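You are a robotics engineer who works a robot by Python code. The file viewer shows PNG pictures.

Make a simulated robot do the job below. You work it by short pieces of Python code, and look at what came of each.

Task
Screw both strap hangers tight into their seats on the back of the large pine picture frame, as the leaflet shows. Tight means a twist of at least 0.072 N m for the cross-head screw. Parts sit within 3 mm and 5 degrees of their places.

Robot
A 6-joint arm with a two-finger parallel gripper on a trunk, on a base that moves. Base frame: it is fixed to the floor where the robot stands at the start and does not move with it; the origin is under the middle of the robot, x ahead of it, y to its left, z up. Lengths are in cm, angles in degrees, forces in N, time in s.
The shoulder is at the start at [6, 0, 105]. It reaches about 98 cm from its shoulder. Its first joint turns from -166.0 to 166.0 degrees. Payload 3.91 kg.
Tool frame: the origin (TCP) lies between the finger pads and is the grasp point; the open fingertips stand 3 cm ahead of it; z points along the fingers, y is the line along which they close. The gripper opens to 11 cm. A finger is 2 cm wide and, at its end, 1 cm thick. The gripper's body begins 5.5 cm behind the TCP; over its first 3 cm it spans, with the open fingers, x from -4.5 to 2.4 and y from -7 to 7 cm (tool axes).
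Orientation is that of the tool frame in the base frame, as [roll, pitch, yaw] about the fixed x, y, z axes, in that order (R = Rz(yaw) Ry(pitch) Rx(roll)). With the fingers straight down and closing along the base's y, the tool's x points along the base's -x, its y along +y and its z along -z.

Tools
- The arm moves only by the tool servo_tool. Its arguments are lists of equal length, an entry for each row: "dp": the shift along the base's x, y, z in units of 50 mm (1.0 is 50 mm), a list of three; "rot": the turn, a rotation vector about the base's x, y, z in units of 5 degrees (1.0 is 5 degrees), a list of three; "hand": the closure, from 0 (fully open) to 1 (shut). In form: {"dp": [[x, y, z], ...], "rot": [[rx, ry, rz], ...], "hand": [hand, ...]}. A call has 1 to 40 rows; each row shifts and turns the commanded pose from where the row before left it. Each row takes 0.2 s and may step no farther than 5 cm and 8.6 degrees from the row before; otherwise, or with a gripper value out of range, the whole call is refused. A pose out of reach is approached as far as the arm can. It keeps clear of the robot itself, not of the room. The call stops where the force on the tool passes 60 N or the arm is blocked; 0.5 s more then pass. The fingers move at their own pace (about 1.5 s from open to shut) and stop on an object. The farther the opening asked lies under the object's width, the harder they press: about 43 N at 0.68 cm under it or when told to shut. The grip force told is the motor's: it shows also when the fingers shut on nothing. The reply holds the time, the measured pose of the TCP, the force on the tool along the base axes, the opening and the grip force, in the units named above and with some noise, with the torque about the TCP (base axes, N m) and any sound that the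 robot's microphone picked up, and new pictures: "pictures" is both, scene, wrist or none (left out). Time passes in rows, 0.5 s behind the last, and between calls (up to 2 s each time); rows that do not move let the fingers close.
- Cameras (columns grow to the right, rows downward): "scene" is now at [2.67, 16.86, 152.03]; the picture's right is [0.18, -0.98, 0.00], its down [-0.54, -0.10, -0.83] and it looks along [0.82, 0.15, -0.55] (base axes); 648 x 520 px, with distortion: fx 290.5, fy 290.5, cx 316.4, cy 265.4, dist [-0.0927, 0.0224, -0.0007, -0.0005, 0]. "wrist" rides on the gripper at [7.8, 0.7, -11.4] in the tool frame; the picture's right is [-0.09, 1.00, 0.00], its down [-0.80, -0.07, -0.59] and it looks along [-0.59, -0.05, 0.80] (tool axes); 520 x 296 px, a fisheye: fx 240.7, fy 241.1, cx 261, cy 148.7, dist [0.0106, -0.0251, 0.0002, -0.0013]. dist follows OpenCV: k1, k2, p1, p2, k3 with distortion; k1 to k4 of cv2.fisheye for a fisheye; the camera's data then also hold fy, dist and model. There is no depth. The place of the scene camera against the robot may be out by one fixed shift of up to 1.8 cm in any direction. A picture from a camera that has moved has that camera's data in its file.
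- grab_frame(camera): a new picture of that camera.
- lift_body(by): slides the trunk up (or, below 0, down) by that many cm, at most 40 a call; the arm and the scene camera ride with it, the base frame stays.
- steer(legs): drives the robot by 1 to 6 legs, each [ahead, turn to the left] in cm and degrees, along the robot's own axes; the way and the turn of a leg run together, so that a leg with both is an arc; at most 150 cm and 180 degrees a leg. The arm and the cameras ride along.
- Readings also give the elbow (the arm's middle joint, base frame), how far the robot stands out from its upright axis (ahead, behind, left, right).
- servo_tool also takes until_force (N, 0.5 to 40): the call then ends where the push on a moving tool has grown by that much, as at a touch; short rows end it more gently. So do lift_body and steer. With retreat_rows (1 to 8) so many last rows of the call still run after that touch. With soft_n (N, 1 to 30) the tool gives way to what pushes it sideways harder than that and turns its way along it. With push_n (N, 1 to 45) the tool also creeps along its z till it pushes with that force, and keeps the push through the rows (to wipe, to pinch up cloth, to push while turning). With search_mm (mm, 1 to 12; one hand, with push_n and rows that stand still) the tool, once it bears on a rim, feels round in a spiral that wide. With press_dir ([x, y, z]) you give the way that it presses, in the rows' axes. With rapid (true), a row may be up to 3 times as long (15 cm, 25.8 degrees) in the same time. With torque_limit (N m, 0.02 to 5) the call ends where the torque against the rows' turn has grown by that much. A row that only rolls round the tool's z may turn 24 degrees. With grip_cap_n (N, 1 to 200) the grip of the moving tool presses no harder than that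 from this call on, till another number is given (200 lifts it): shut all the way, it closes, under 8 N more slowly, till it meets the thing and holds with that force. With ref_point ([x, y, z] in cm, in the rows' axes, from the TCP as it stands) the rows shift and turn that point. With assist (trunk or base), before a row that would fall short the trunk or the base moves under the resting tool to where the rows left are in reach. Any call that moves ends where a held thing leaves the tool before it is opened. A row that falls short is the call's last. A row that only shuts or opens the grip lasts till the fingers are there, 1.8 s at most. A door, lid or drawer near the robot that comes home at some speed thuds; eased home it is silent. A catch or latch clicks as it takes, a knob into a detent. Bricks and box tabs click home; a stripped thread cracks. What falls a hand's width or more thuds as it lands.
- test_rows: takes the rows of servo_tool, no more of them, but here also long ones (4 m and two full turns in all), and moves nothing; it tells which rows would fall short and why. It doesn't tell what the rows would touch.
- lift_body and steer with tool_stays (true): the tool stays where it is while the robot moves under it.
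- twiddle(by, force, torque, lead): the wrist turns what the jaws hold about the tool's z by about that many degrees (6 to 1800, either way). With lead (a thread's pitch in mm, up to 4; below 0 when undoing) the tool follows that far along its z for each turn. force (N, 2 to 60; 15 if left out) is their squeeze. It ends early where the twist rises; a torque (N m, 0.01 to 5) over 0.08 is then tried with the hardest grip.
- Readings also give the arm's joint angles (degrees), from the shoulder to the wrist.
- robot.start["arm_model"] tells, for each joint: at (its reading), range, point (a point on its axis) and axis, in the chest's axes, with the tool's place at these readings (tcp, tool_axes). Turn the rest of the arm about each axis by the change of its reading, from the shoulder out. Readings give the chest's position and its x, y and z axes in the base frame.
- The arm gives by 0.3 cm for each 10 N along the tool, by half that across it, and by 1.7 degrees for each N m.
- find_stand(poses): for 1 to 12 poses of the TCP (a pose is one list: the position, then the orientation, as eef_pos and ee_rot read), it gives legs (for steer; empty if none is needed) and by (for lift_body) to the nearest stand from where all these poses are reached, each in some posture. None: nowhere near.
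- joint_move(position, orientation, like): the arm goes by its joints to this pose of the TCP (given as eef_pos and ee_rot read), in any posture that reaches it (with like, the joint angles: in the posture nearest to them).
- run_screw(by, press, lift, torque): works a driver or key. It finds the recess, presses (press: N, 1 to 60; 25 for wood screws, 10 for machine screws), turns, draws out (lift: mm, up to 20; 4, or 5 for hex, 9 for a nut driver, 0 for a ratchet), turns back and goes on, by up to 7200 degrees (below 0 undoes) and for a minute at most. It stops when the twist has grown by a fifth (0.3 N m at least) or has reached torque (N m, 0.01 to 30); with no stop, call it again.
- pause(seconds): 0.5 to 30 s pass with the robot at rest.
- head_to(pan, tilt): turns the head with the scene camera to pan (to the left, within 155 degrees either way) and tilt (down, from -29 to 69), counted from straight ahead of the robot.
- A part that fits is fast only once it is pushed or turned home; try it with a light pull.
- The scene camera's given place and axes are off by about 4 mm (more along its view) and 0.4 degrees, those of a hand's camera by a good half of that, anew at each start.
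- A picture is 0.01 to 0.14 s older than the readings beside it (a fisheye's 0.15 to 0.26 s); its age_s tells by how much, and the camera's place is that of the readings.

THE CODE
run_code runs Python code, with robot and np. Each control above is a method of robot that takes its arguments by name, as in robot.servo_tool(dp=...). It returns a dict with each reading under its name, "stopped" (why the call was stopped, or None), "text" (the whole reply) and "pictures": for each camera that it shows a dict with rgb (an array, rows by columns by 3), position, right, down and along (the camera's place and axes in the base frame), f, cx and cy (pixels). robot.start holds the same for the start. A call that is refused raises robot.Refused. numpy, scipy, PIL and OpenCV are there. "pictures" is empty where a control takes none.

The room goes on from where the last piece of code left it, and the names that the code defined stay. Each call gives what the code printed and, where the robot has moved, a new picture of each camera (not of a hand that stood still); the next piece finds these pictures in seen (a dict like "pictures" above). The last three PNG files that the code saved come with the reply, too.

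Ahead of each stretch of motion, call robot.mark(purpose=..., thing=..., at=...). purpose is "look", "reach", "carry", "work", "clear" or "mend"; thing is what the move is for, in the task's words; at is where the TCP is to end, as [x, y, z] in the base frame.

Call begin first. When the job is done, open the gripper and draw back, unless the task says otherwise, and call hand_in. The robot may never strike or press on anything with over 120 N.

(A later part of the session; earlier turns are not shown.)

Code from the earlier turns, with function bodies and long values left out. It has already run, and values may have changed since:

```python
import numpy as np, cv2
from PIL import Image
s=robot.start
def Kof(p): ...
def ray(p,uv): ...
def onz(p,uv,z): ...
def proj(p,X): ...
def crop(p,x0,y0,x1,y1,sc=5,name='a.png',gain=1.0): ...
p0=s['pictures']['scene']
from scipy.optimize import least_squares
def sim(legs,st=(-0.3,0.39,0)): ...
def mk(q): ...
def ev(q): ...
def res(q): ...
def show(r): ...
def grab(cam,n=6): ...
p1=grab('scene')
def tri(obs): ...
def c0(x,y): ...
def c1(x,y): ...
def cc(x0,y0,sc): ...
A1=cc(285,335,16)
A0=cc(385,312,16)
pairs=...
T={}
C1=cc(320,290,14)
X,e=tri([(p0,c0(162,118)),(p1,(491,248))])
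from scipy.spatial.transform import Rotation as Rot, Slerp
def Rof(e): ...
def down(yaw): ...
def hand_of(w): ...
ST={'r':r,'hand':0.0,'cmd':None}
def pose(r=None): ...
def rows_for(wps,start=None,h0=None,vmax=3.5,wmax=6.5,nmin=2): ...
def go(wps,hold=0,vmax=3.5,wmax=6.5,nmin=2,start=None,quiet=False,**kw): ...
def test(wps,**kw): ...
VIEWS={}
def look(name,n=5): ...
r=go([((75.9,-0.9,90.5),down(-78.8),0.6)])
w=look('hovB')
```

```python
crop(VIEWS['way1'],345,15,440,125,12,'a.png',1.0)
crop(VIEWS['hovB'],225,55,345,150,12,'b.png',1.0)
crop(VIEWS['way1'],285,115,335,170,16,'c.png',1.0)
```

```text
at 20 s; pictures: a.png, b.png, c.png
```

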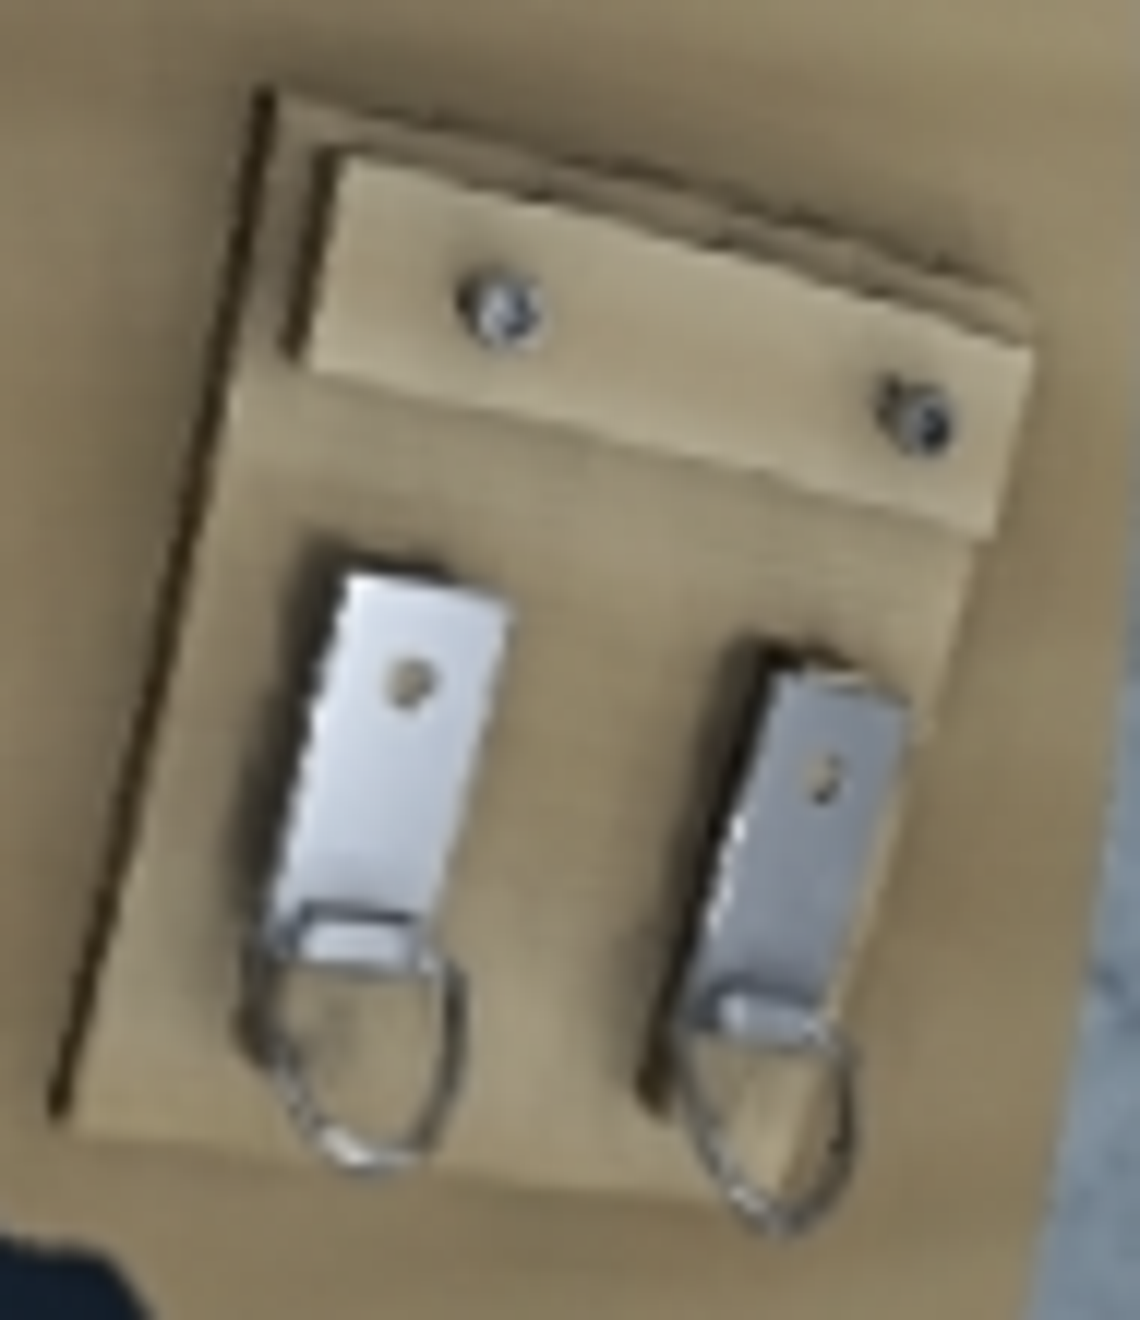

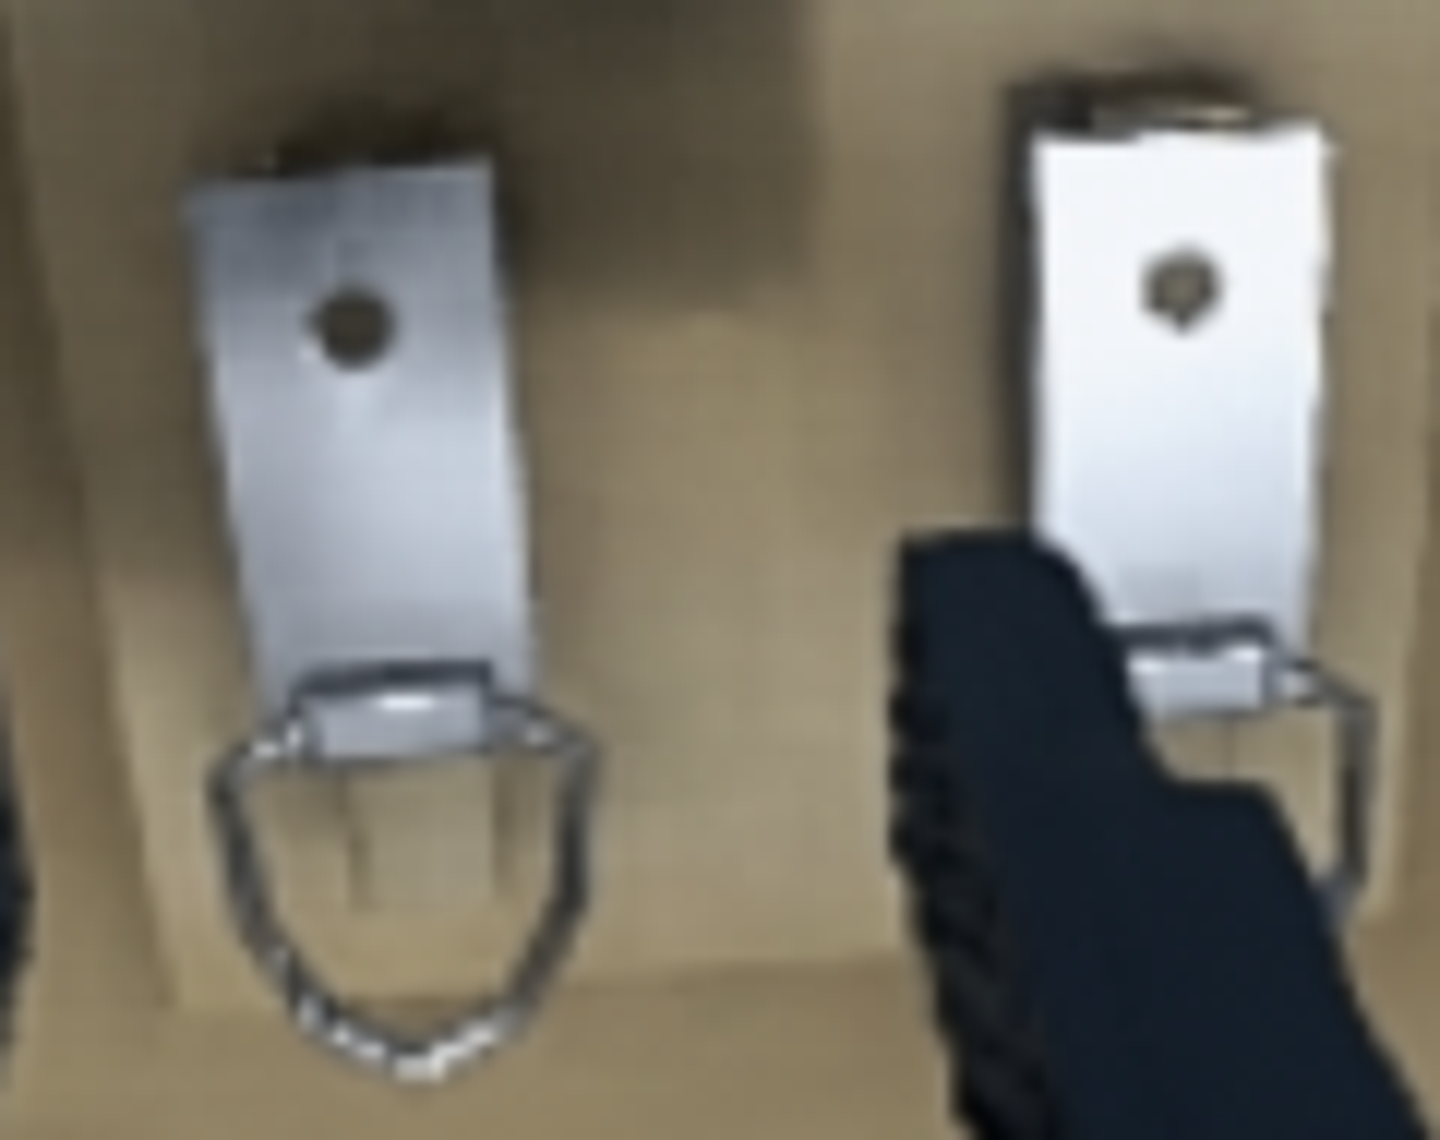

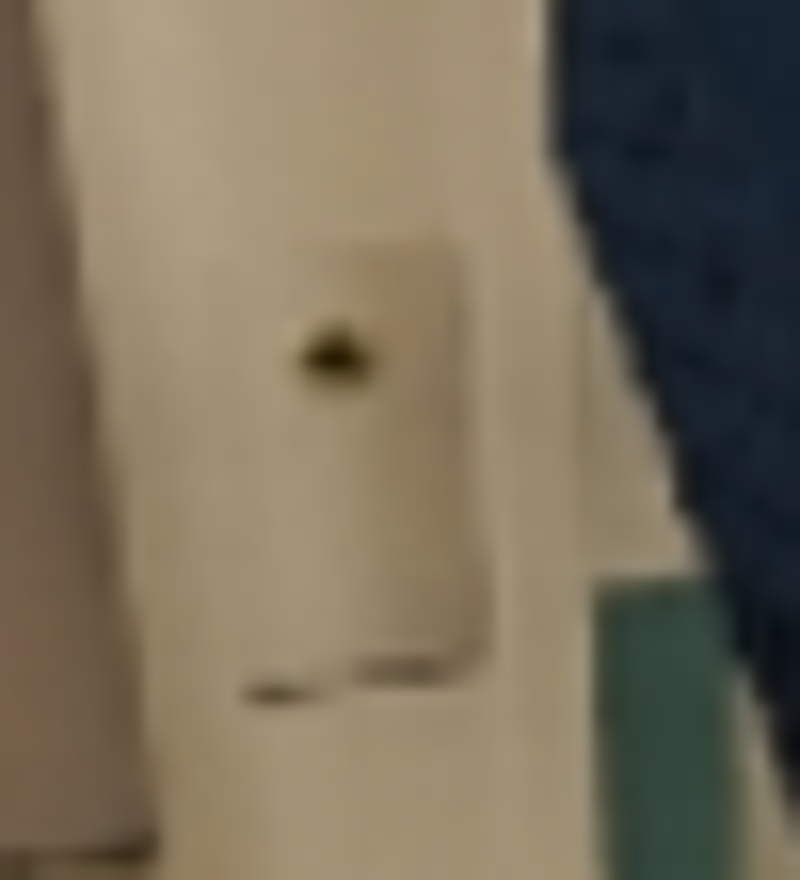

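```python
Wa=cc(345,15,12); Wb=cc(225,55,12); Wb6=cc(180,0,6)
v1,v2=VIEWS['way1'],VIEWS['hovB']
OBS={'B_hole':{'way1':Wa(412,683),'hovB':Wb(352,328)},'A_hole':{'way1':Wa(822,778),'hovB':Wb(1182,289)},
'B_FR':{'way1':Wa(345,570),'hovB':Wb(187,186)},'B_FL':{'way1':Wa(514,598),'hovB':Wb(492,158)},
'A_FR':{'way1':Wa(775,668),'hovB':Wb(1034,134)},'A_FL':{'way1':Wa(910,700),'hovB':Wb(1330,122)},
'B_knuckle':{'way1':Wa(355,940),'hovB':Wb(397,718)},'B_ring':{'way1':Wa(365,1160),'hovB':Wb(420,1063)},
'sB':{'way1':Wa(503,310),'hovB':Wb6(413,190)},'sA':{'way1':Wa(922,420),'hovB':Wb6(861,163)},
'stripFR':{'way1':Wa(340,152),'hovB':Wb6(264,120)},'stripFL':{'way1':Wa(1035,348),'hovB':Wb6(980,73)},'stripBR':{'way1':Wa(305,370),'hovB':Wb6(288,286)},'stripBL':{'way1':Wa(992,540),'hovB':Wb6(980,238)},
'boardFR':{'way1':Wa(278,92),'hovB':Wb6(230,85)},'boardBR':{'way1':Wa(72,1130),'hovB':Wb6(358,835)}}
for k,o in OBS.items():
    X,e=tri([(VIEWS[n],uv) for n,uv in o.items()]); print(k,X,e)
# camera in tool frame
def cam_in_tool(v,r):
    p,R=pose(r); Rm=R.as_matrix()
    return Rm.T@(v['position']-p),Rm.T@v['right'],Rm.T@v['down'],Rm.T@v['along']
print(cam_in_tool(v2,ST['r'])); print(cam_in_tool(s['pictures']['wrist'],s))
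```

```text
B_hole [76.426 -1.15  81.821] [0.11, 0.11]
A_hole [70.374 -2.261 81.792] [0.12, 0.12]
B_FR [77.714 -2.041 81.59 ] [0.1, 0.1]
B_FL [75.561 -2.544 81.694] [0.13, 0.13]
A_FR [71.676 -3.218 81.631] [0.11, 0.11]
A_FL [69.465 -3.681 81.577] [0.11, 0.11]
B_knuckle [75.778  1.926 82.076] [0.11, 0.11]
B_ring [75.392  3.897 83.844] [0.13, 0.13]
sB [77.3   -5.58  81.826] [0.1, 0.1]
sA [71.308 -6.869 81.789] [0.13, 0.13]
stripFR [79.494 -6.37  81.076] [0.14, 0.14]
stripFL [69.687 -8.517 81.245] [0.13, 0.13]
stripBR [78.971 -3.937 81.223] [0.11, 0.11]
stripBL [69.237 -6.064 81.422] [0.09, 0.09]
boardFR [80.115 -6.756 80.334] [0.11, 0.11]
boardBR [77.353  5.848 80.643] [0.1, 0.1]
(array([  7.824,   0.737, -11.471]), array([-0.084,  0.996,  0.001]), array([-0.8  , -0.067, -0.596]), array([-0.594, -0.051,  0.803]))
(array([  7.911,   0.676, -11.561]), array([-0.087,  0.996, -0.002]), array([-0.801, -0.071, -0.594]), array([-0.592, -0.05 ,  0.804]))
at 20 s; pictures: none, as the robot has not moved
```

```python
r=robot.pause(seconds=0.5); ST['r']=r; show(r)
ims=[]
for im,xs in ((s['pictures']['wrist']['rgb'],(155,335)),(v1['rgb'],(180,310)),(v2['rgb'],(200,290))):
    row=[np.array(Image.fromarray(np.clip(im[90:140,x:x+35].astype(float)*1.5,0,255).astype(np.uint8)).resize((35*12,50*12),Image.BICUBIC)) for x in xs]
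    ims.append(np.vstack(row))
Image.fromarray(np.hstack(ims)).save('a.png')
```

```text
{'stopped': None, 'clock': 20.9, 'eef_pos': [75.8, -0.83, 90.37], 'ee_rot': [179.8, 0.1, -78.8], 'ft_force': [0.5, -1.0, 0.2], 'ft_torque': [0.01, -0.01, 0.0], 'grip_width': 4.4, 'grip_force': 0.0, 'joint angles': [-25.7, 34.4, 0.0, 103.5, 0.1, 41.9, 42.3], 'robot x, y, heading': [121.45, -38.38, 118.1]}
at 21 s; pictures: scene, wrist, a.png
```

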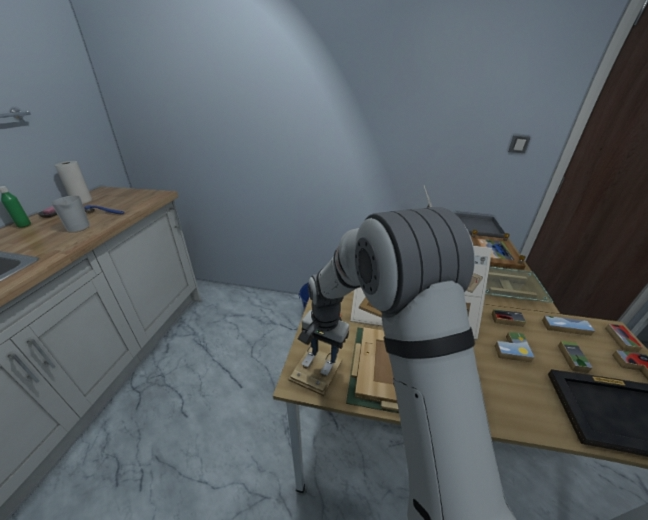

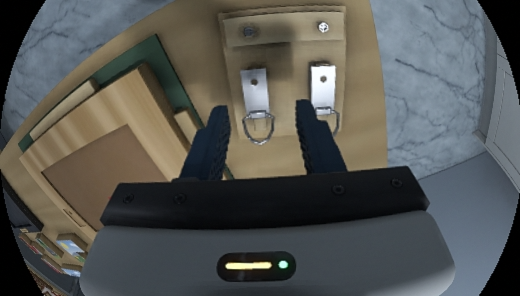

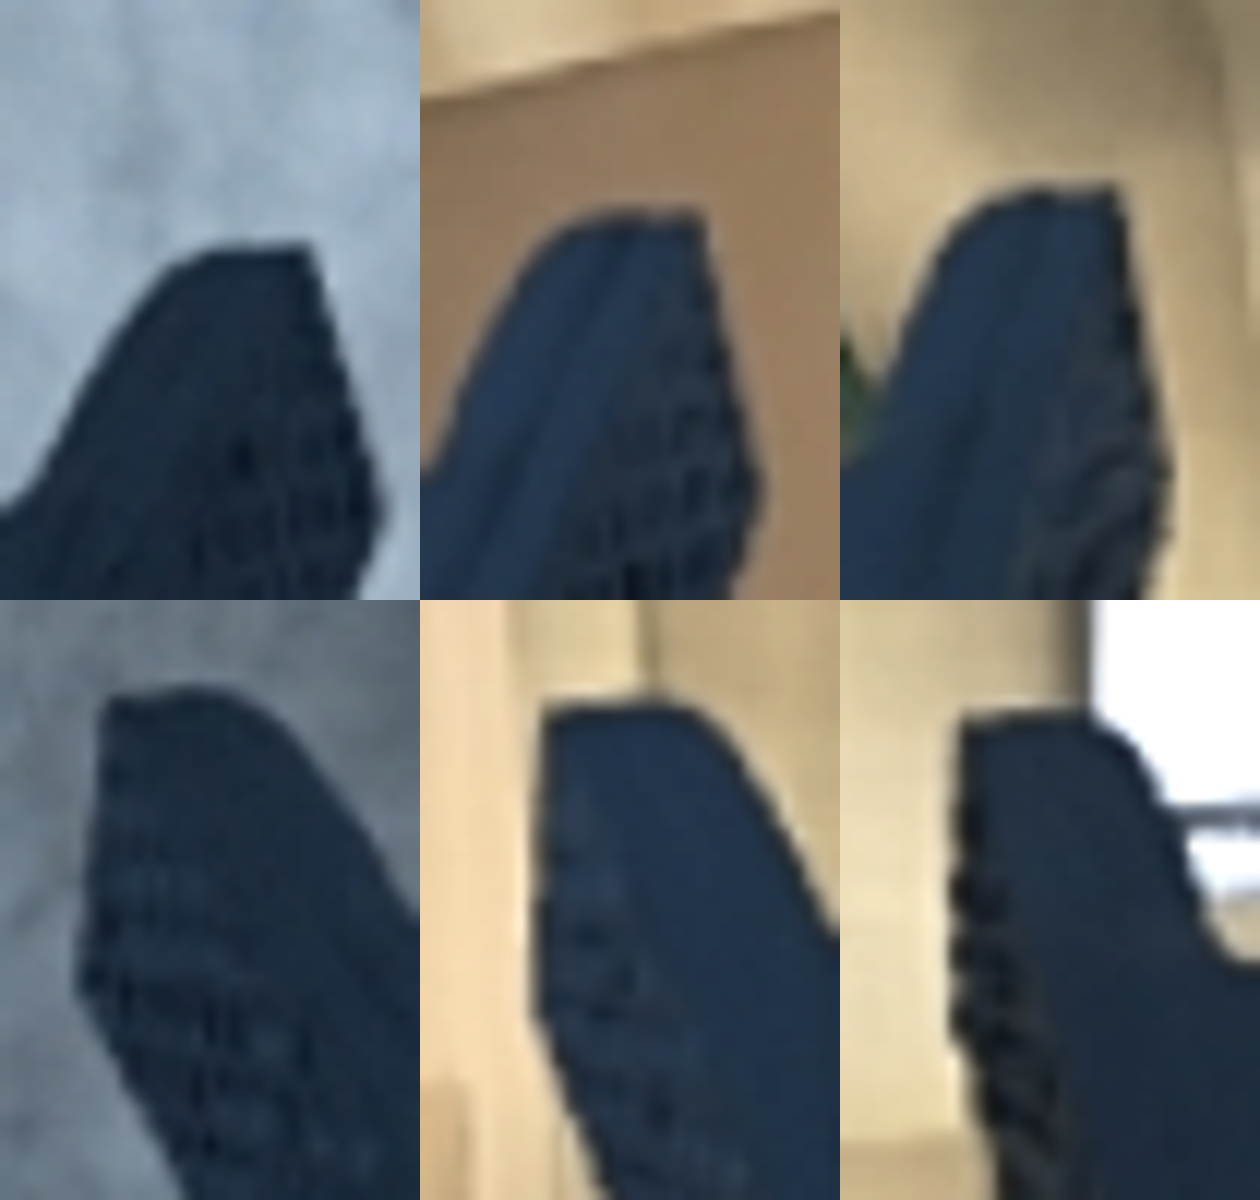

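```python
v3=look('hovB2'); print(v3['position'],v2['position'],seen['wrist']['position'],v3['right'],v2['right'])
PAIRS=[(s['pictures']['wrist'],s),(v2,r)]
def camR(v): 
    M=np.stack([v['right'],v['down'],v['along']],1); u,_,vt=np.linalg.svd(M); return u@vt
Cn=np.array([7.83,0.71,-11.45]); 
Rn=Rot.from_matrix(np.array([pose(rr)[1].as_matrix().T@camR(v) for v,rr in PAIRS])).mean().as_matrix()
print(Rn.T)
def fpx(x0,X,Y): return (x0+(X+.5)/12-.5,90+(Y+.5)/12-.5)
FING=[(10.99,-1,1,fpx(155,310,243)),(10.99,-1,-1,fpx(155,385,505)),(10.99,1,1,fpx(335,102,100)),(10.99,1,-1,fpx(335,76,385)),
(7.7,-1,1,fpx(180,280,212)),(7.7,-1,-1,fpx(180,345,480)),(7.7,1,1,fpx(310,125,105)),(7.7,1,-1,fpx(310,112,415)),
(4.91,-1,1,fpx(200,278,186)),(4.91,-1,-1,fpx(200,334,465)),(4.91,1,1,fpx(290,120,118)),(4.91,1,-1,fpx(290,110,425))]
def mkcam(base,pos,Rm):
    p=dict(base); p['position']=pos; p['right'],p['down'],p['along']=Rm[:,0],Rm[:,1],Rm[:,2]; return p
def toolcam(q): return mkcam(v2,Cn+q[:3],Rot.from_rotvec(q[3:6],degrees=True).as_matrix()@Rn)
def toolpose(v):
    Rt=camR(v)@Rn.T; return v['position']-Rt@Cn,Rt
def corr(v,q):
    pt,Rt=toolpose(v); c=toolcam(q)
    return mkcam(v,pt+Rt@c['position'],Rt@camR(c))
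c=toolcam(np.zeros(6))
for wd,sy,sx,uv in FING: print(wd,sy,sx,np.array(uv),proj(c,[sx*1.0,sy*wd/2,3])[0]-uv)
```

```text
[ 76.64  -8.66 101.83] [ 76.66  -8.66 101.85] [ 76.64  -8.66 101.83] [-0.994 -0.111  0.002] [-0.994 -0.111  0.003]
[[-0.086  0.996 -0.001]
 [-0.801 -0.069 -0.595]
 [-0.593 -0.05   0.804]]
10.99 -1 1 [180.375 109.792] [-0.029 -0.036]
10.99 -1 -1 [186.625 131.625] [0.557 2.085]
10.99 1 1 [343.042  97.875] [-2.891 -0.581]
10.99 1 -1 [340.875 121.625] [-2.958  1.048]
7.7 -1 1 [202.875 107.208] [-0.255 -0.014]
7.7 -1 -1 [208.292 129.542] [0.095 2.285]
7.7 1 1 [319.958  98.292] [-3.304 -0.025]
7.7 1 -1 [318.875 124.125] [-3.142 -0.172]
4.91 -1 1 [222.708 105.042] [-0.204  0.099]
4.91 -1 -1 [227.375 128.292] [-0.174  1.957]
4.91 1 1 [299.542  99.375] [-3.532 -0.004]
4.91 1 -1 [298.708 124.958] [-2.397  0.216]
at 21 s; pictures: none, as the robot has not moved
```

```python
def bundle(OBS,verbose=True,sp=0.03,sr=0.06,extra=None):
    names=sorted({n for o in OBS.values() for n in o}); keys=list(OBS)
    X0=np.array([tri([(VIEWS[n],uv) for n,uv in OBS[k].items()])[0] for k in keys])
    nv=len(names)
    def unpack(x): return x[:6],x[6:9],x[9:9+6*nv].reshape(nv,6),x[9+6*nv:].reshape(-1,3)
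    def cams(q,dv):
        C={}
        for n,d in zip(names,dv):
            c=corr(VIEWS[n],q); pt,_=toolpose(VIEWS[n]); dR=Rot.from_rotvec(d[3:],degrees=True).as_matrix()
            C[n]=mkcam(c,pt+d[:3]+dR@(c['position']-pt),dR@camR(c))
        return C
    def f(x):
        q,g,dv,X=unpack(x); e=[q[:3]/0.2,q[3:]/0.3,[g[0]/0.15,g[1]/0.1,g[2]/0.05],(dv[:,:3]/sp).ravel(),(dv[:,3:]/sr).ravel()]
        c=toolcam(q)
        for wd,sy,sx,uv in FING: e.append((proj(c,[sx*(1.0+g[1]),sy*(wd/2+g[0]),3+g[2]])[0]-uv)/(0.4 if sx>0 else np.array([0.5,1.5])))
        C=cams(q,dv)
        for k,Xk in zip(keys,X):
            for n,uv in OBS[k].items(): e.append((proj(C[n],Xk)[0]-uv)/0.45)
        if extra: e.append(extra(dict(zip(keys,X))))
        return np.concatenate([np.ravel(a) for a in e])
    sol=least_squares(f,np.r_[np.zeros(9+6*nv),X0.ravel()],loss='soft_l1',f_scale=1.5)
    q,g,dv,X=unpack(sol.x); cov=np.linalg.inv(sol.jac.T@sol.jac); sd=np.sqrt(np.diag(cov))
    if verbose:
        print('q',q,'sd',sd[:6],'g',g,'cost',sol.cost,len(sol.fun))
        for n,d in zip(names,dv): print(' ',n,d)
        for k,Xk,sk in zip(keys,X,sd[9+6*nv:].reshape(-1,3)): print(k,Xk,sk)
    return q,g,dict(zip(keys,X)),cams(q,dv)
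Q,G,PT,CAMS=bundle(OBS)
```

```text
q [ 0.099 -0.094  0.124  0.076 -0.663  0.014] sd [0.102 0.066 0.115 0.206 0.332 0.149] g [ 0.091 -0.055 -0.007] cost 9.090821381996605 109
  hovB [ 0.01  -0.028 -0.009 -0.016 -0.005 -0.002]
  way1 [-0.01   0.028  0.009  0.032  0.022 -0.028]
B_hole [76.491 -0.919 81.778] [0.056 0.105 0.205]
A_hole [70.413 -2.018 81.711] [0.102 0.114 0.272]
B_FR [77.785 -1.82  81.553] [0.055 0.1   0.198]
B_FL [75.624 -2.307 81.644] [0.058 0.102 0.216]
A_FR [71.733 -2.988 81.567] [0.087 0.106 0.261]
A_FL [69.513 -3.446 81.5  ] [0.119 0.109 0.294]
B_knuckle [75.837  2.171 82.042] [0.061 0.117 0.203]
B_ring [75.444  4.148 83.817] [0.061 0.123 0.191]
sB [77.375 -5.366 81.786] [0.053 0.091 0.205]
sA [71.389 -6.637 81.744] [0.096 0.093 0.278]
stripFR [79.561 -6.129 81.031] [0.055 0.094 0.194]
stripFL [69.79  -8.273 81.224] [0.124 0.093 0.312]
stripBR [79.041 -3.712 81.186] [0.055 0.096 0.193]
stripBL [69.323 -5.848 81.384] [0.128 0.099 0.312]
boardFR [80.182 -6.521 80.298] [0.057 0.096 0.194]
boardBR [77.419  6.112 80.655] [0.069 0.132 0.203]
at 21 s; pictures: none, as the robot has not moved
```

```python
crop(v1,270,0,450,180,7,'a.png',1.0)
crop(v2,10,20,210,200,7,'b.png',1.2)
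crop(v1,80,25,270,190,7,'c.png',1.2)
```

```text
at 21 s; pictures: a.png, b.png, c.png
```

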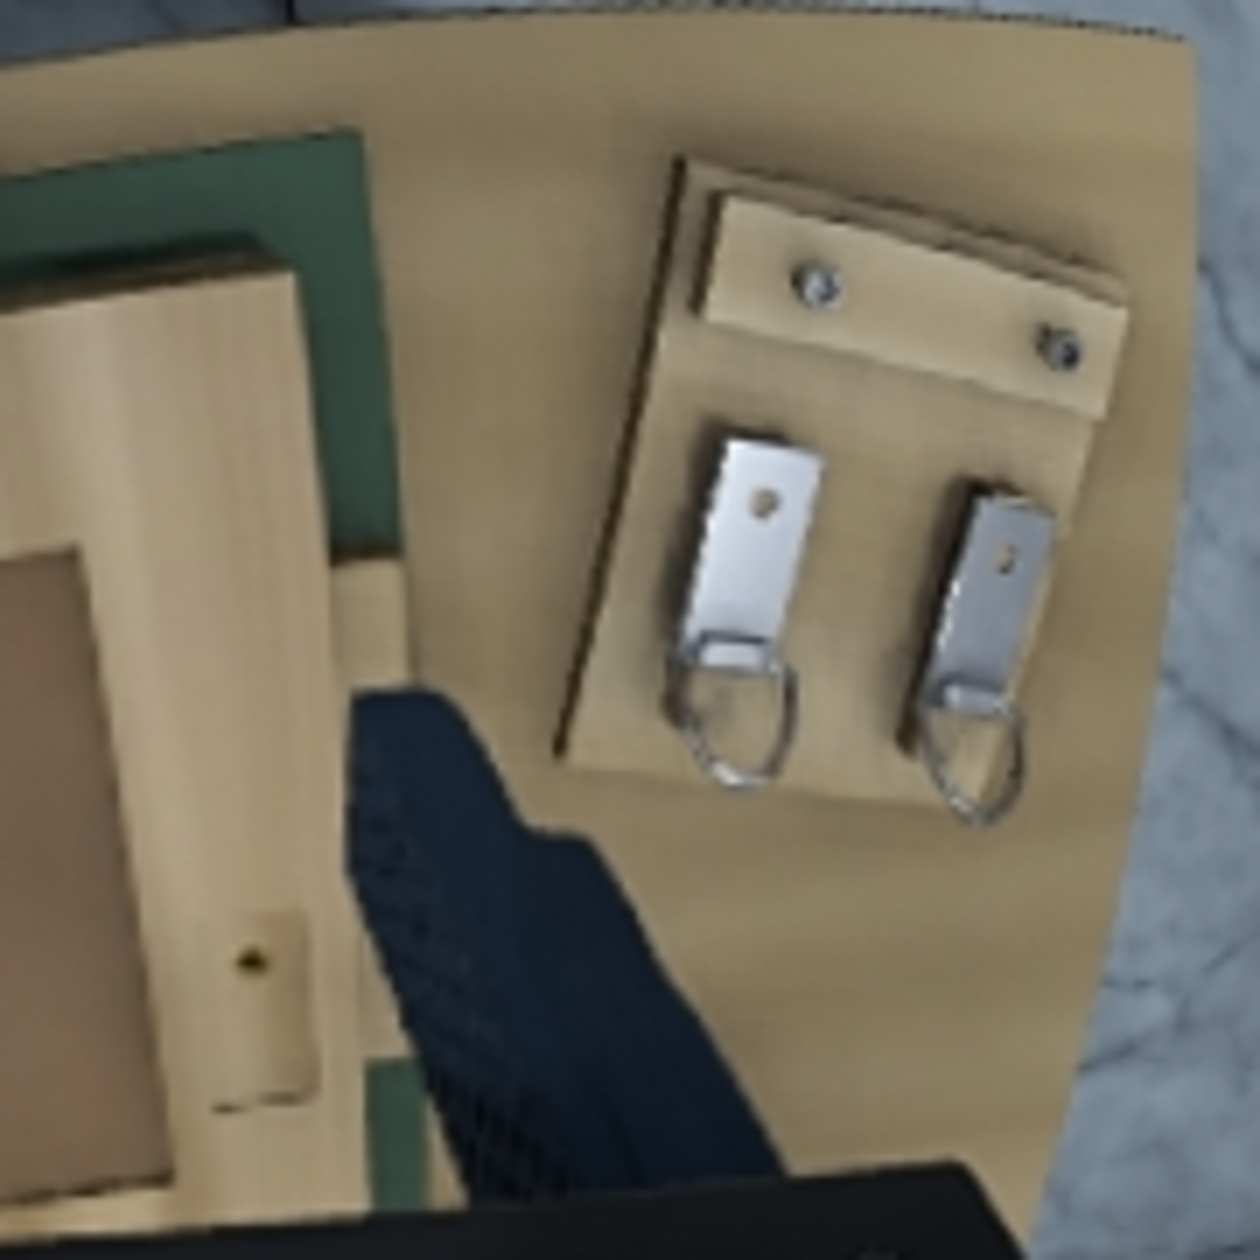

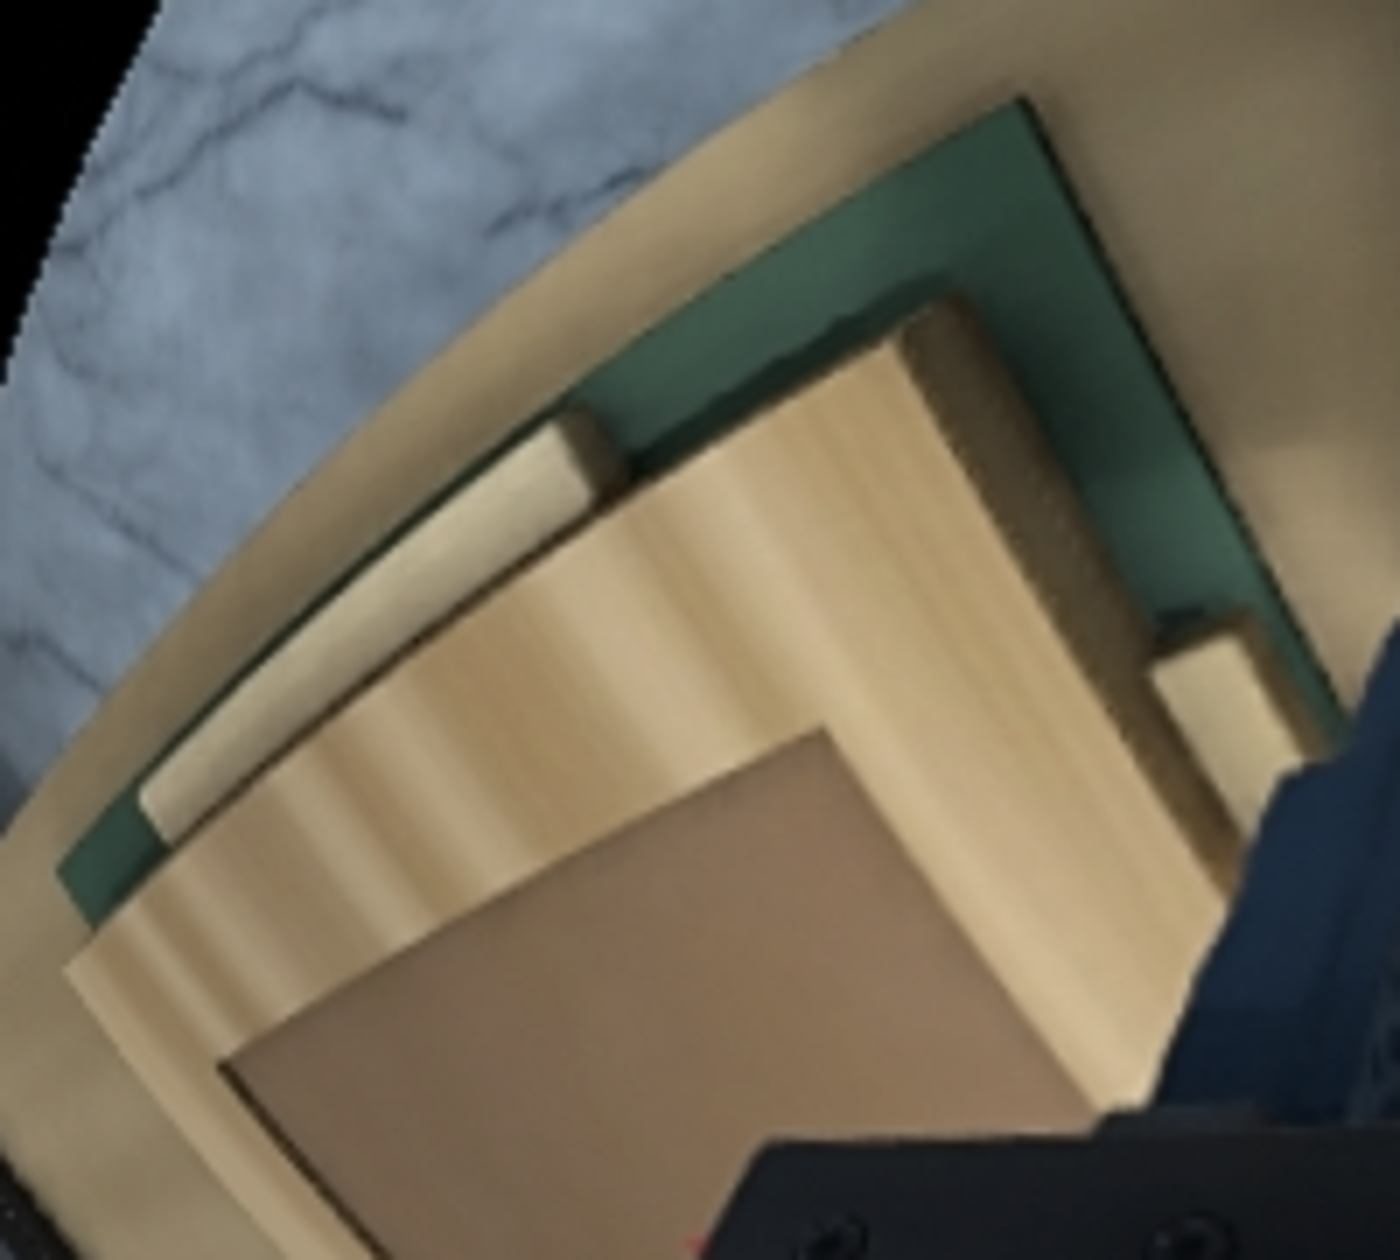

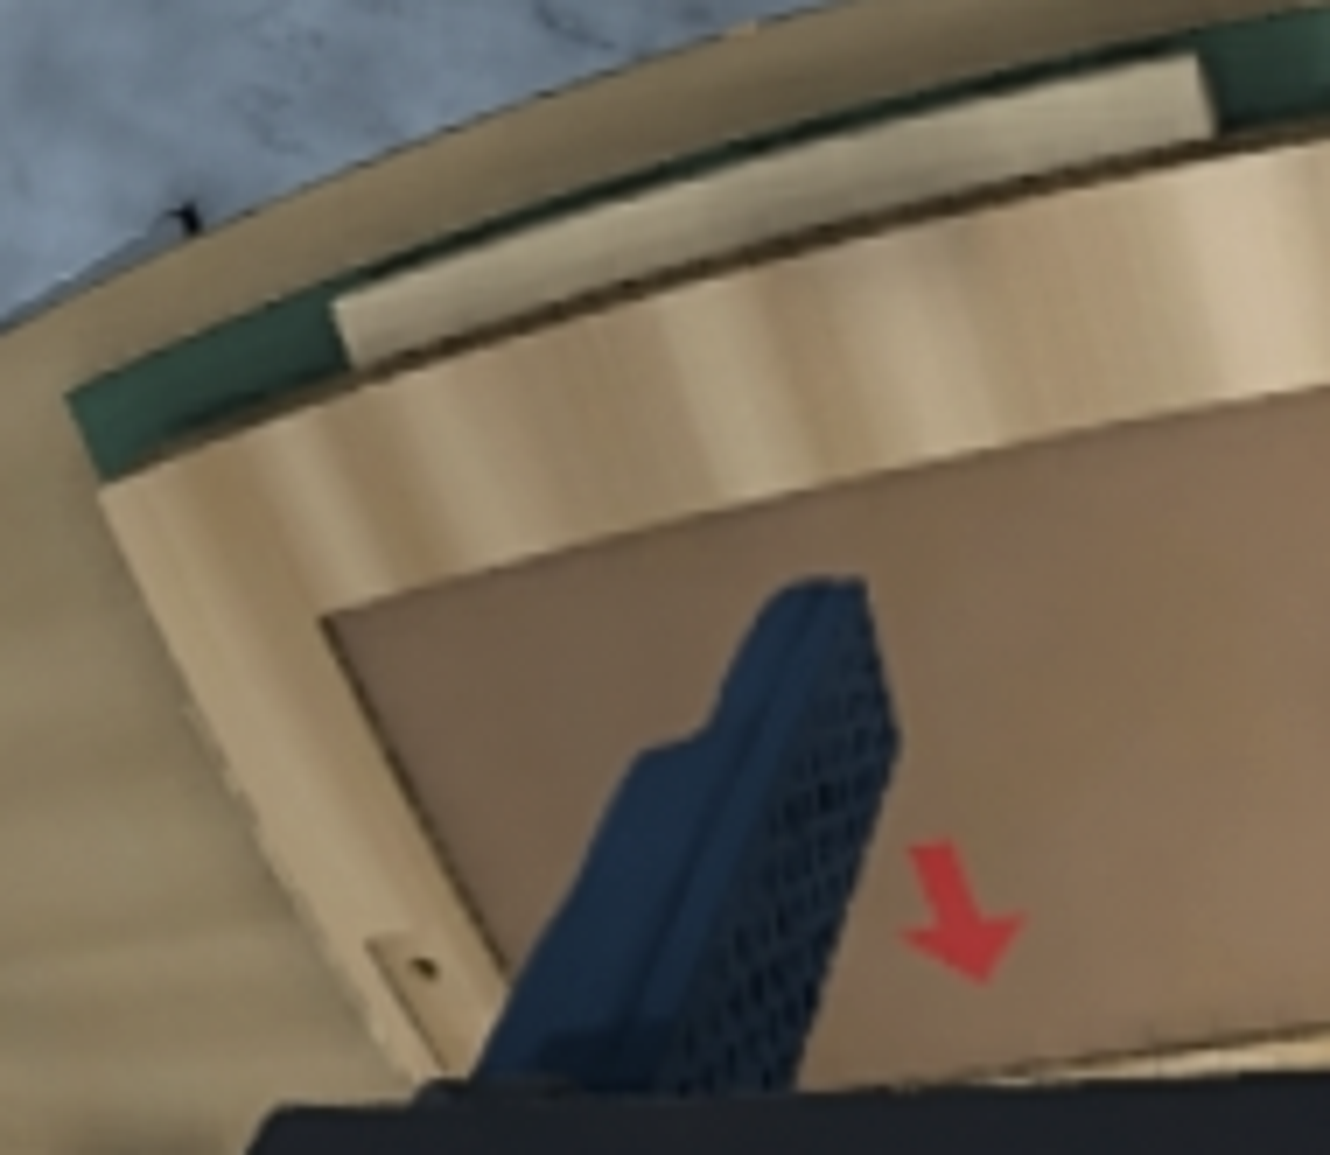

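```python
a_=cc(270,0,7); b_=cc(10,20,7); c_=cc(80,25,7)
OBS.update({'fFL':{'way1':a_(296,270),'hovB':b_(889,339)},'fFR':{'way1':c_(98,492),'hovB':b_(63,967)},
'iFL':{'way1':a_(79,546),'hovB':b_(824,724)},'iFR':{'way1':c_(318,618),'hovB':b_(214,1064)},
'mFL':{'way1':a_(360,129),'hovB':b_(1020,97)},'mFR':{'way1':c_(65,397),'hovB':b_(54,871)},
'stFL':{'way1':c_(1197,53),'hovB':b_(553,420)},'stFR':{'way1':c_(332,302),'hovB':b_(137,797)},'stL':{'way1':a_(402,557),'hovB':b_(1228,633)}})
LEV=[(['B_hole','A_hole','B_FR','B_FL','A_FR','A_FL'],0.05),(['sA','sB'],0.02),(['stripFR','stripFL','stripBR','stripBL'],0.03),(['boardFR','boardBR'],0.03),(['fFL','fFR','iFL','iFR'],0.02),(['mFL','mFR'],0.02),(['stFL','stFR','stL'],0.02)]
def lev(P):
    e=[]
    for ks,sd in LEV:
        z=np.array([P[k][2] for k in ks if k in P]); e+=list((z-z.mean())/sd)
    return np.array(e)
Q,G,PT,CAMS=bundle(OBS,extra=lev)
```

```text
q [ 0.002 -0.124  0.071 -0.057 -0.269  0.05 ] sd [0.084 0.043 0.109 0.121 0.248 0.145] g [ 0.092 -0.055 -0.005] cost 15.959801282478669 168
  hovB [ 0.012 -0.051 -0.011 -0.042  0.024 -0.004]
  way1 [-0.012  0.051  0.011  0.051  0.005 -0.04 ]
B_hole [76.469 -0.948 81.651] [0.054 0.094 0.164]
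A_hole [70.374 -2.06  81.64 ] [0.074 0.096 0.166]
B_FR [77.786 -1.91  81.623] [0.051 0.091 0.162]
B_FL [75.616 -2.372 81.636] [0.054 0.091 0.163]
A_FR [71.743 -3.066 81.63 ] [0.068 0.093 0.165]
A_FL [69.552 -3.535 81.627] [0.079 0.094 0.167]
B_knuckle [75.834  2.107 82.013] [0.059 0.108 0.188]
B_ring [75.445  4.095 83.778] [0.06  0.114 0.177]
sB [77.367 -5.434 81.803] [0.051 0.088 0.176]
sA [71.386 -6.704 81.802] [0.074 0.091 0.177]
stripFR [79.554 -6.215 81.176] [0.053 0.089 0.162]
stripFL [69.739 -8.341 81.184] [0.079 0.095 0.164]
stripBR [79.033 -3.784 81.184] [0.05  0.09  0.161]
stripBL [69.21  -5.889 81.187] [0.082 0.095 0.164]
boardFR [80.172 -6.612 80.438] [0.054 0.09  0.169]
boardBR [77.398  6.117 80.451] [0.065 0.123 0.17 ]
fFL [87.108 -2.051 82.509] [0.054 0.086 0.135]
fFR [115.893  11.977  82.509] [0.162 0.152 0.136]
iFL [89.15   3.885 82.506] [0.06  0.097 0.135]
iFR [110.073  14.056  82.509] [0.133 0.15  0.136]
mFL [86.184 -4.696 79.946] [0.059 0.094 0.161]
mFR [118.694  11.177  79.95 ] [0.199 0.171 0.162]
stFL [94.189 -0.497 81.234] [0.074 0.097 0.143]
stFR [110.305   7.401  81.238] [0.133 0.138 0.144]
stL [82.975  2.691 81.239] [0.056 0.098 0.143]
at 21 s; pictures: none, as the robot has not moved
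```

```python
def uvec(a): return np.array([np.cos(np.radians(a)),np.sin(np.radians(a)),0.])
def fine(p,R,hand=None,**kw):
    return go([(np.array(p,float),R,ST['hand'] if hand is None else hand)],start=pose(),**kw)
gB=PT['B_hole']+uvec(101.9)*1.1; gB[2]=84.35; print(gB)
r=fine(gB,down(-78.1),vmax=2.0,hold=1)
w=look('grB'); PAIRS.append((w,r))
crop(w,200,10,370,160,8,'a.png',1.2)
```

```text
[76.243  0.128 84.35 ]
clock: 22.6
eef_pos: [76.35, 0.07, 84.48]
ee_rot: [179.9, 0.1, -78.2]
ft_force: [0.2, 0.4, 0.4]
ft_torque: [0.03, -0.02, 0.03]
grip_width: 4.4
grip_force: 0.1
joint angles: [-24.6, 40.6, 0.0, 103.8, 0.2, 35.4, 40.6]
elbow: [95.69, -15.13, 132.84]
joints allow a turn about the tool's z of: [130.0, -210.0]
trunk travel left (down, up): [-47.5, 13.5]
robot x, y, heading: [121.45, -38.38, 118.1]
stands out: [60.5, 26.0, 28.3, 26.3]
chest position: [121.59, -37.86, 104.97]
chest axes: [[-0.469, 0.8832, -0.0002], [-0.8832, -0.469, -0.0001], [-0.0001, 0.0001, 1.0]]
head pan, tilt: [10.2, 33.5]
at 23 s; pictures: scene, wrist, a.png
```

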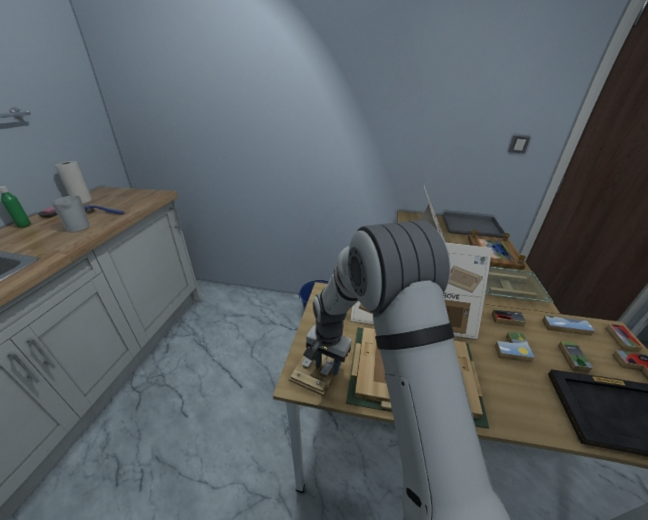

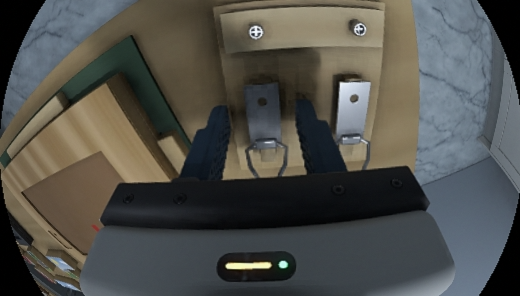

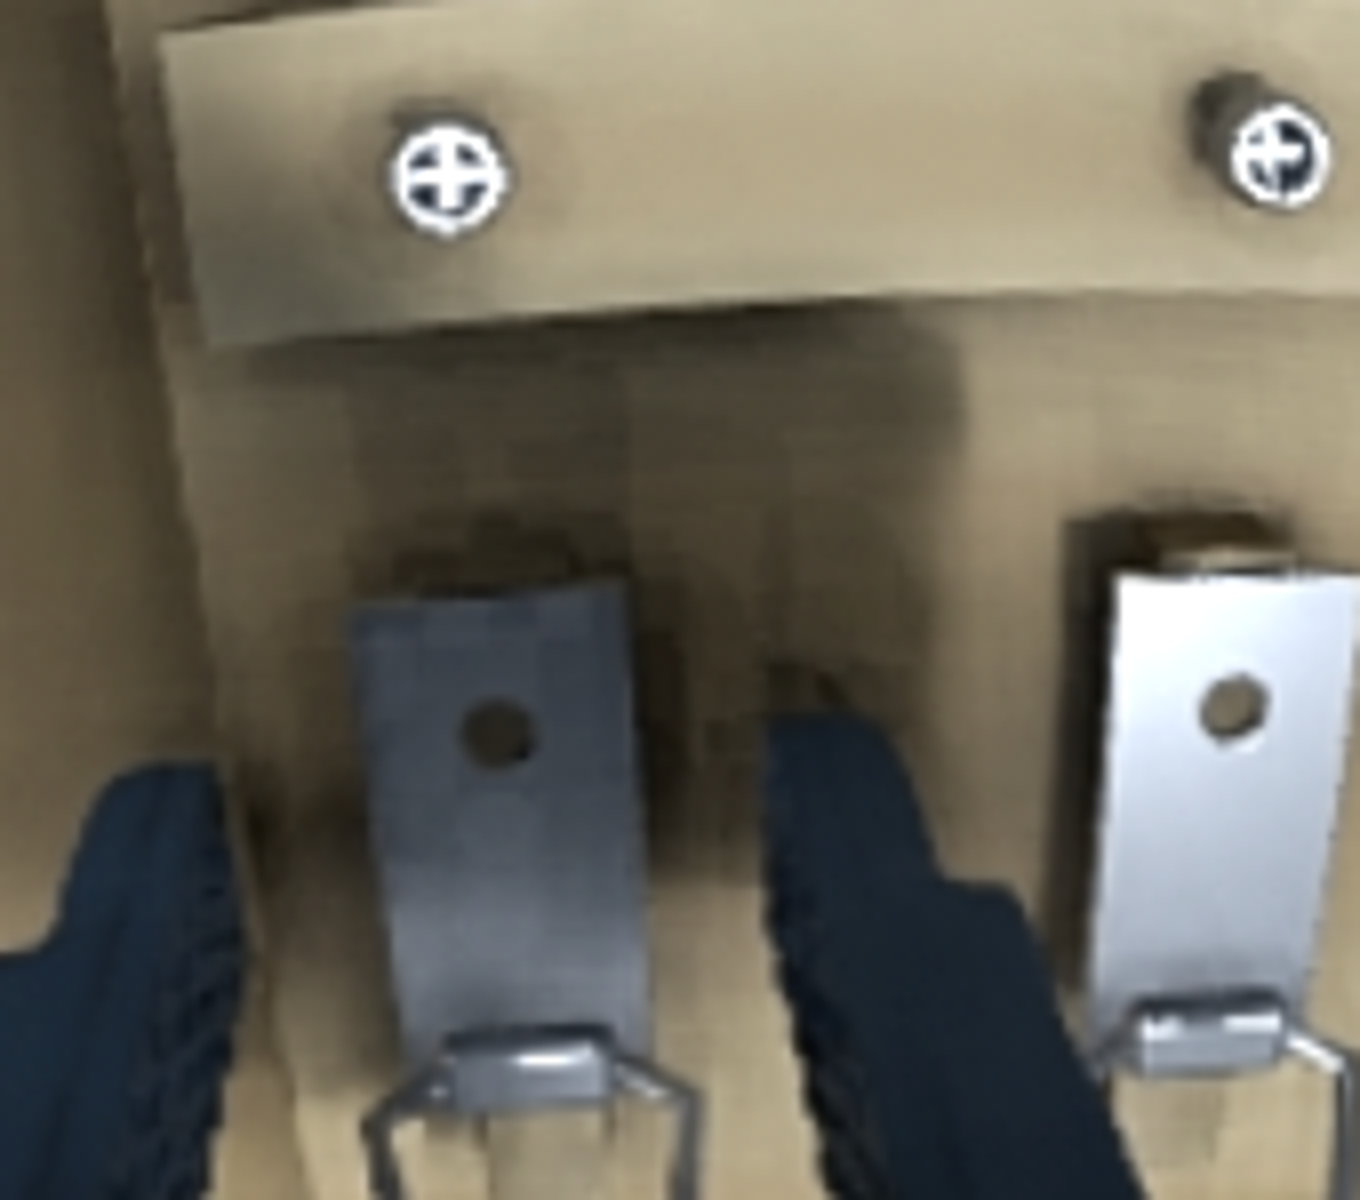

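```python
ST['cmd']=(np.array([76.343,0.058,84.48]),down(-78.1))
crop(w,15,20,215,200,7,'a.png',1.2)
crop(w,310,0,400,150,8,'b.png',1.0)
g_=cc(200,10,8)
for k,uv in {'B_hole':(499,734),'A_hole':(1233,709),'B_FR':(350,604),'B_FL':(627,578),'A_FR':(1115,573),'sB':(448,177),'sA':(1280,157),'stripFR':(160,36),'stripBR':(210,349)}.items(): OBS[k]['grB']=g_(*uv)
FING+=[(4.4,-1,1,g_(217,763)),(4.4,1,1,g_(768,715))]
Q,G,PT,CAMS=bundle(OBS,extra=lev)
```

```text
q [-0.067 -0.129  0.032 -0.048  0.01   0.019] sd [0.068 0.038 0.098 0.108 0.177 0.136] g [ 0.093 -0.054 -0.002] cost 20.909359212225503 196
  grB [-0.013  0.02   0.005  0.007 -0.     0.01 ]
  hovB [ 0.024 -0.136 -0.014 -0.048  0.012 -0.007]
  way1 [-0.009  0.029  0.009  0.033  0.005 -0.036]
B_hole [76.494 -1.047 81.599] [0.037 0.076 0.145]
A_hole [70.387 -2.16  81.587] [0.063 0.076 0.146]
B_FR [77.8   -2.022 81.568] [0.035 0.072 0.142]
B_FL [75.653 -2.494 81.583] [0.039 0.072 0.144]
A_FR [71.759 -3.161 81.578] [0.056 0.072 0.146]
A_FL [69.556 -3.639 81.574] [0.071 0.079 0.148]
B_knuckle [75.853  2.011 81.964] [0.054 0.096 0.176]
B_ring [75.46   4.009 83.723] [0.055 0.104 0.165]
sB [77.395 -5.533 81.804] [0.036 0.065 0.16 ]
sA [71.38  -6.802 81.803] [0.067 0.067 0.161]
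stripFR [79.601 -6.335 81.17 ] [0.038 0.064 0.142]
stripFL [69.755 -8.459 81.176] [0.07  0.075 0.144]
stripBR [79.063 -3.904 81.175] [0.035 0.067 0.142]
stripBL [69.229 -6.005 81.178] [0.071 0.077 0.145]
boardFR [80.204 -6.723 80.41 ] [0.047 0.07  0.154]
boardBR [77.424  5.998 80.42 ] [0.058 0.103 0.155]
fFL [87.144 -2.143 82.491] [0.049 0.071 0.124]
fFR [115.928  11.902  82.49 ] [0.15  0.138 0.126]
iFL [89.178  3.791 82.487] [0.055 0.082 0.125]
iFR [110.09   13.964  82.49 ] [0.124 0.136 0.126]
mFL [86.222 -4.806 79.945] [0.053 0.074 0.151]
mFR [118.727  11.086  79.948] [0.186 0.156 0.152]
stFL [94.231 -0.59  81.219] [0.066 0.081 0.131]
stFR [110.349   7.32   81.222] [0.122 0.124 0.132]
stL [83.002  2.584 81.223] [0.049 0.081 0.131]
at 23 s; pictures: a.png, b.png
```

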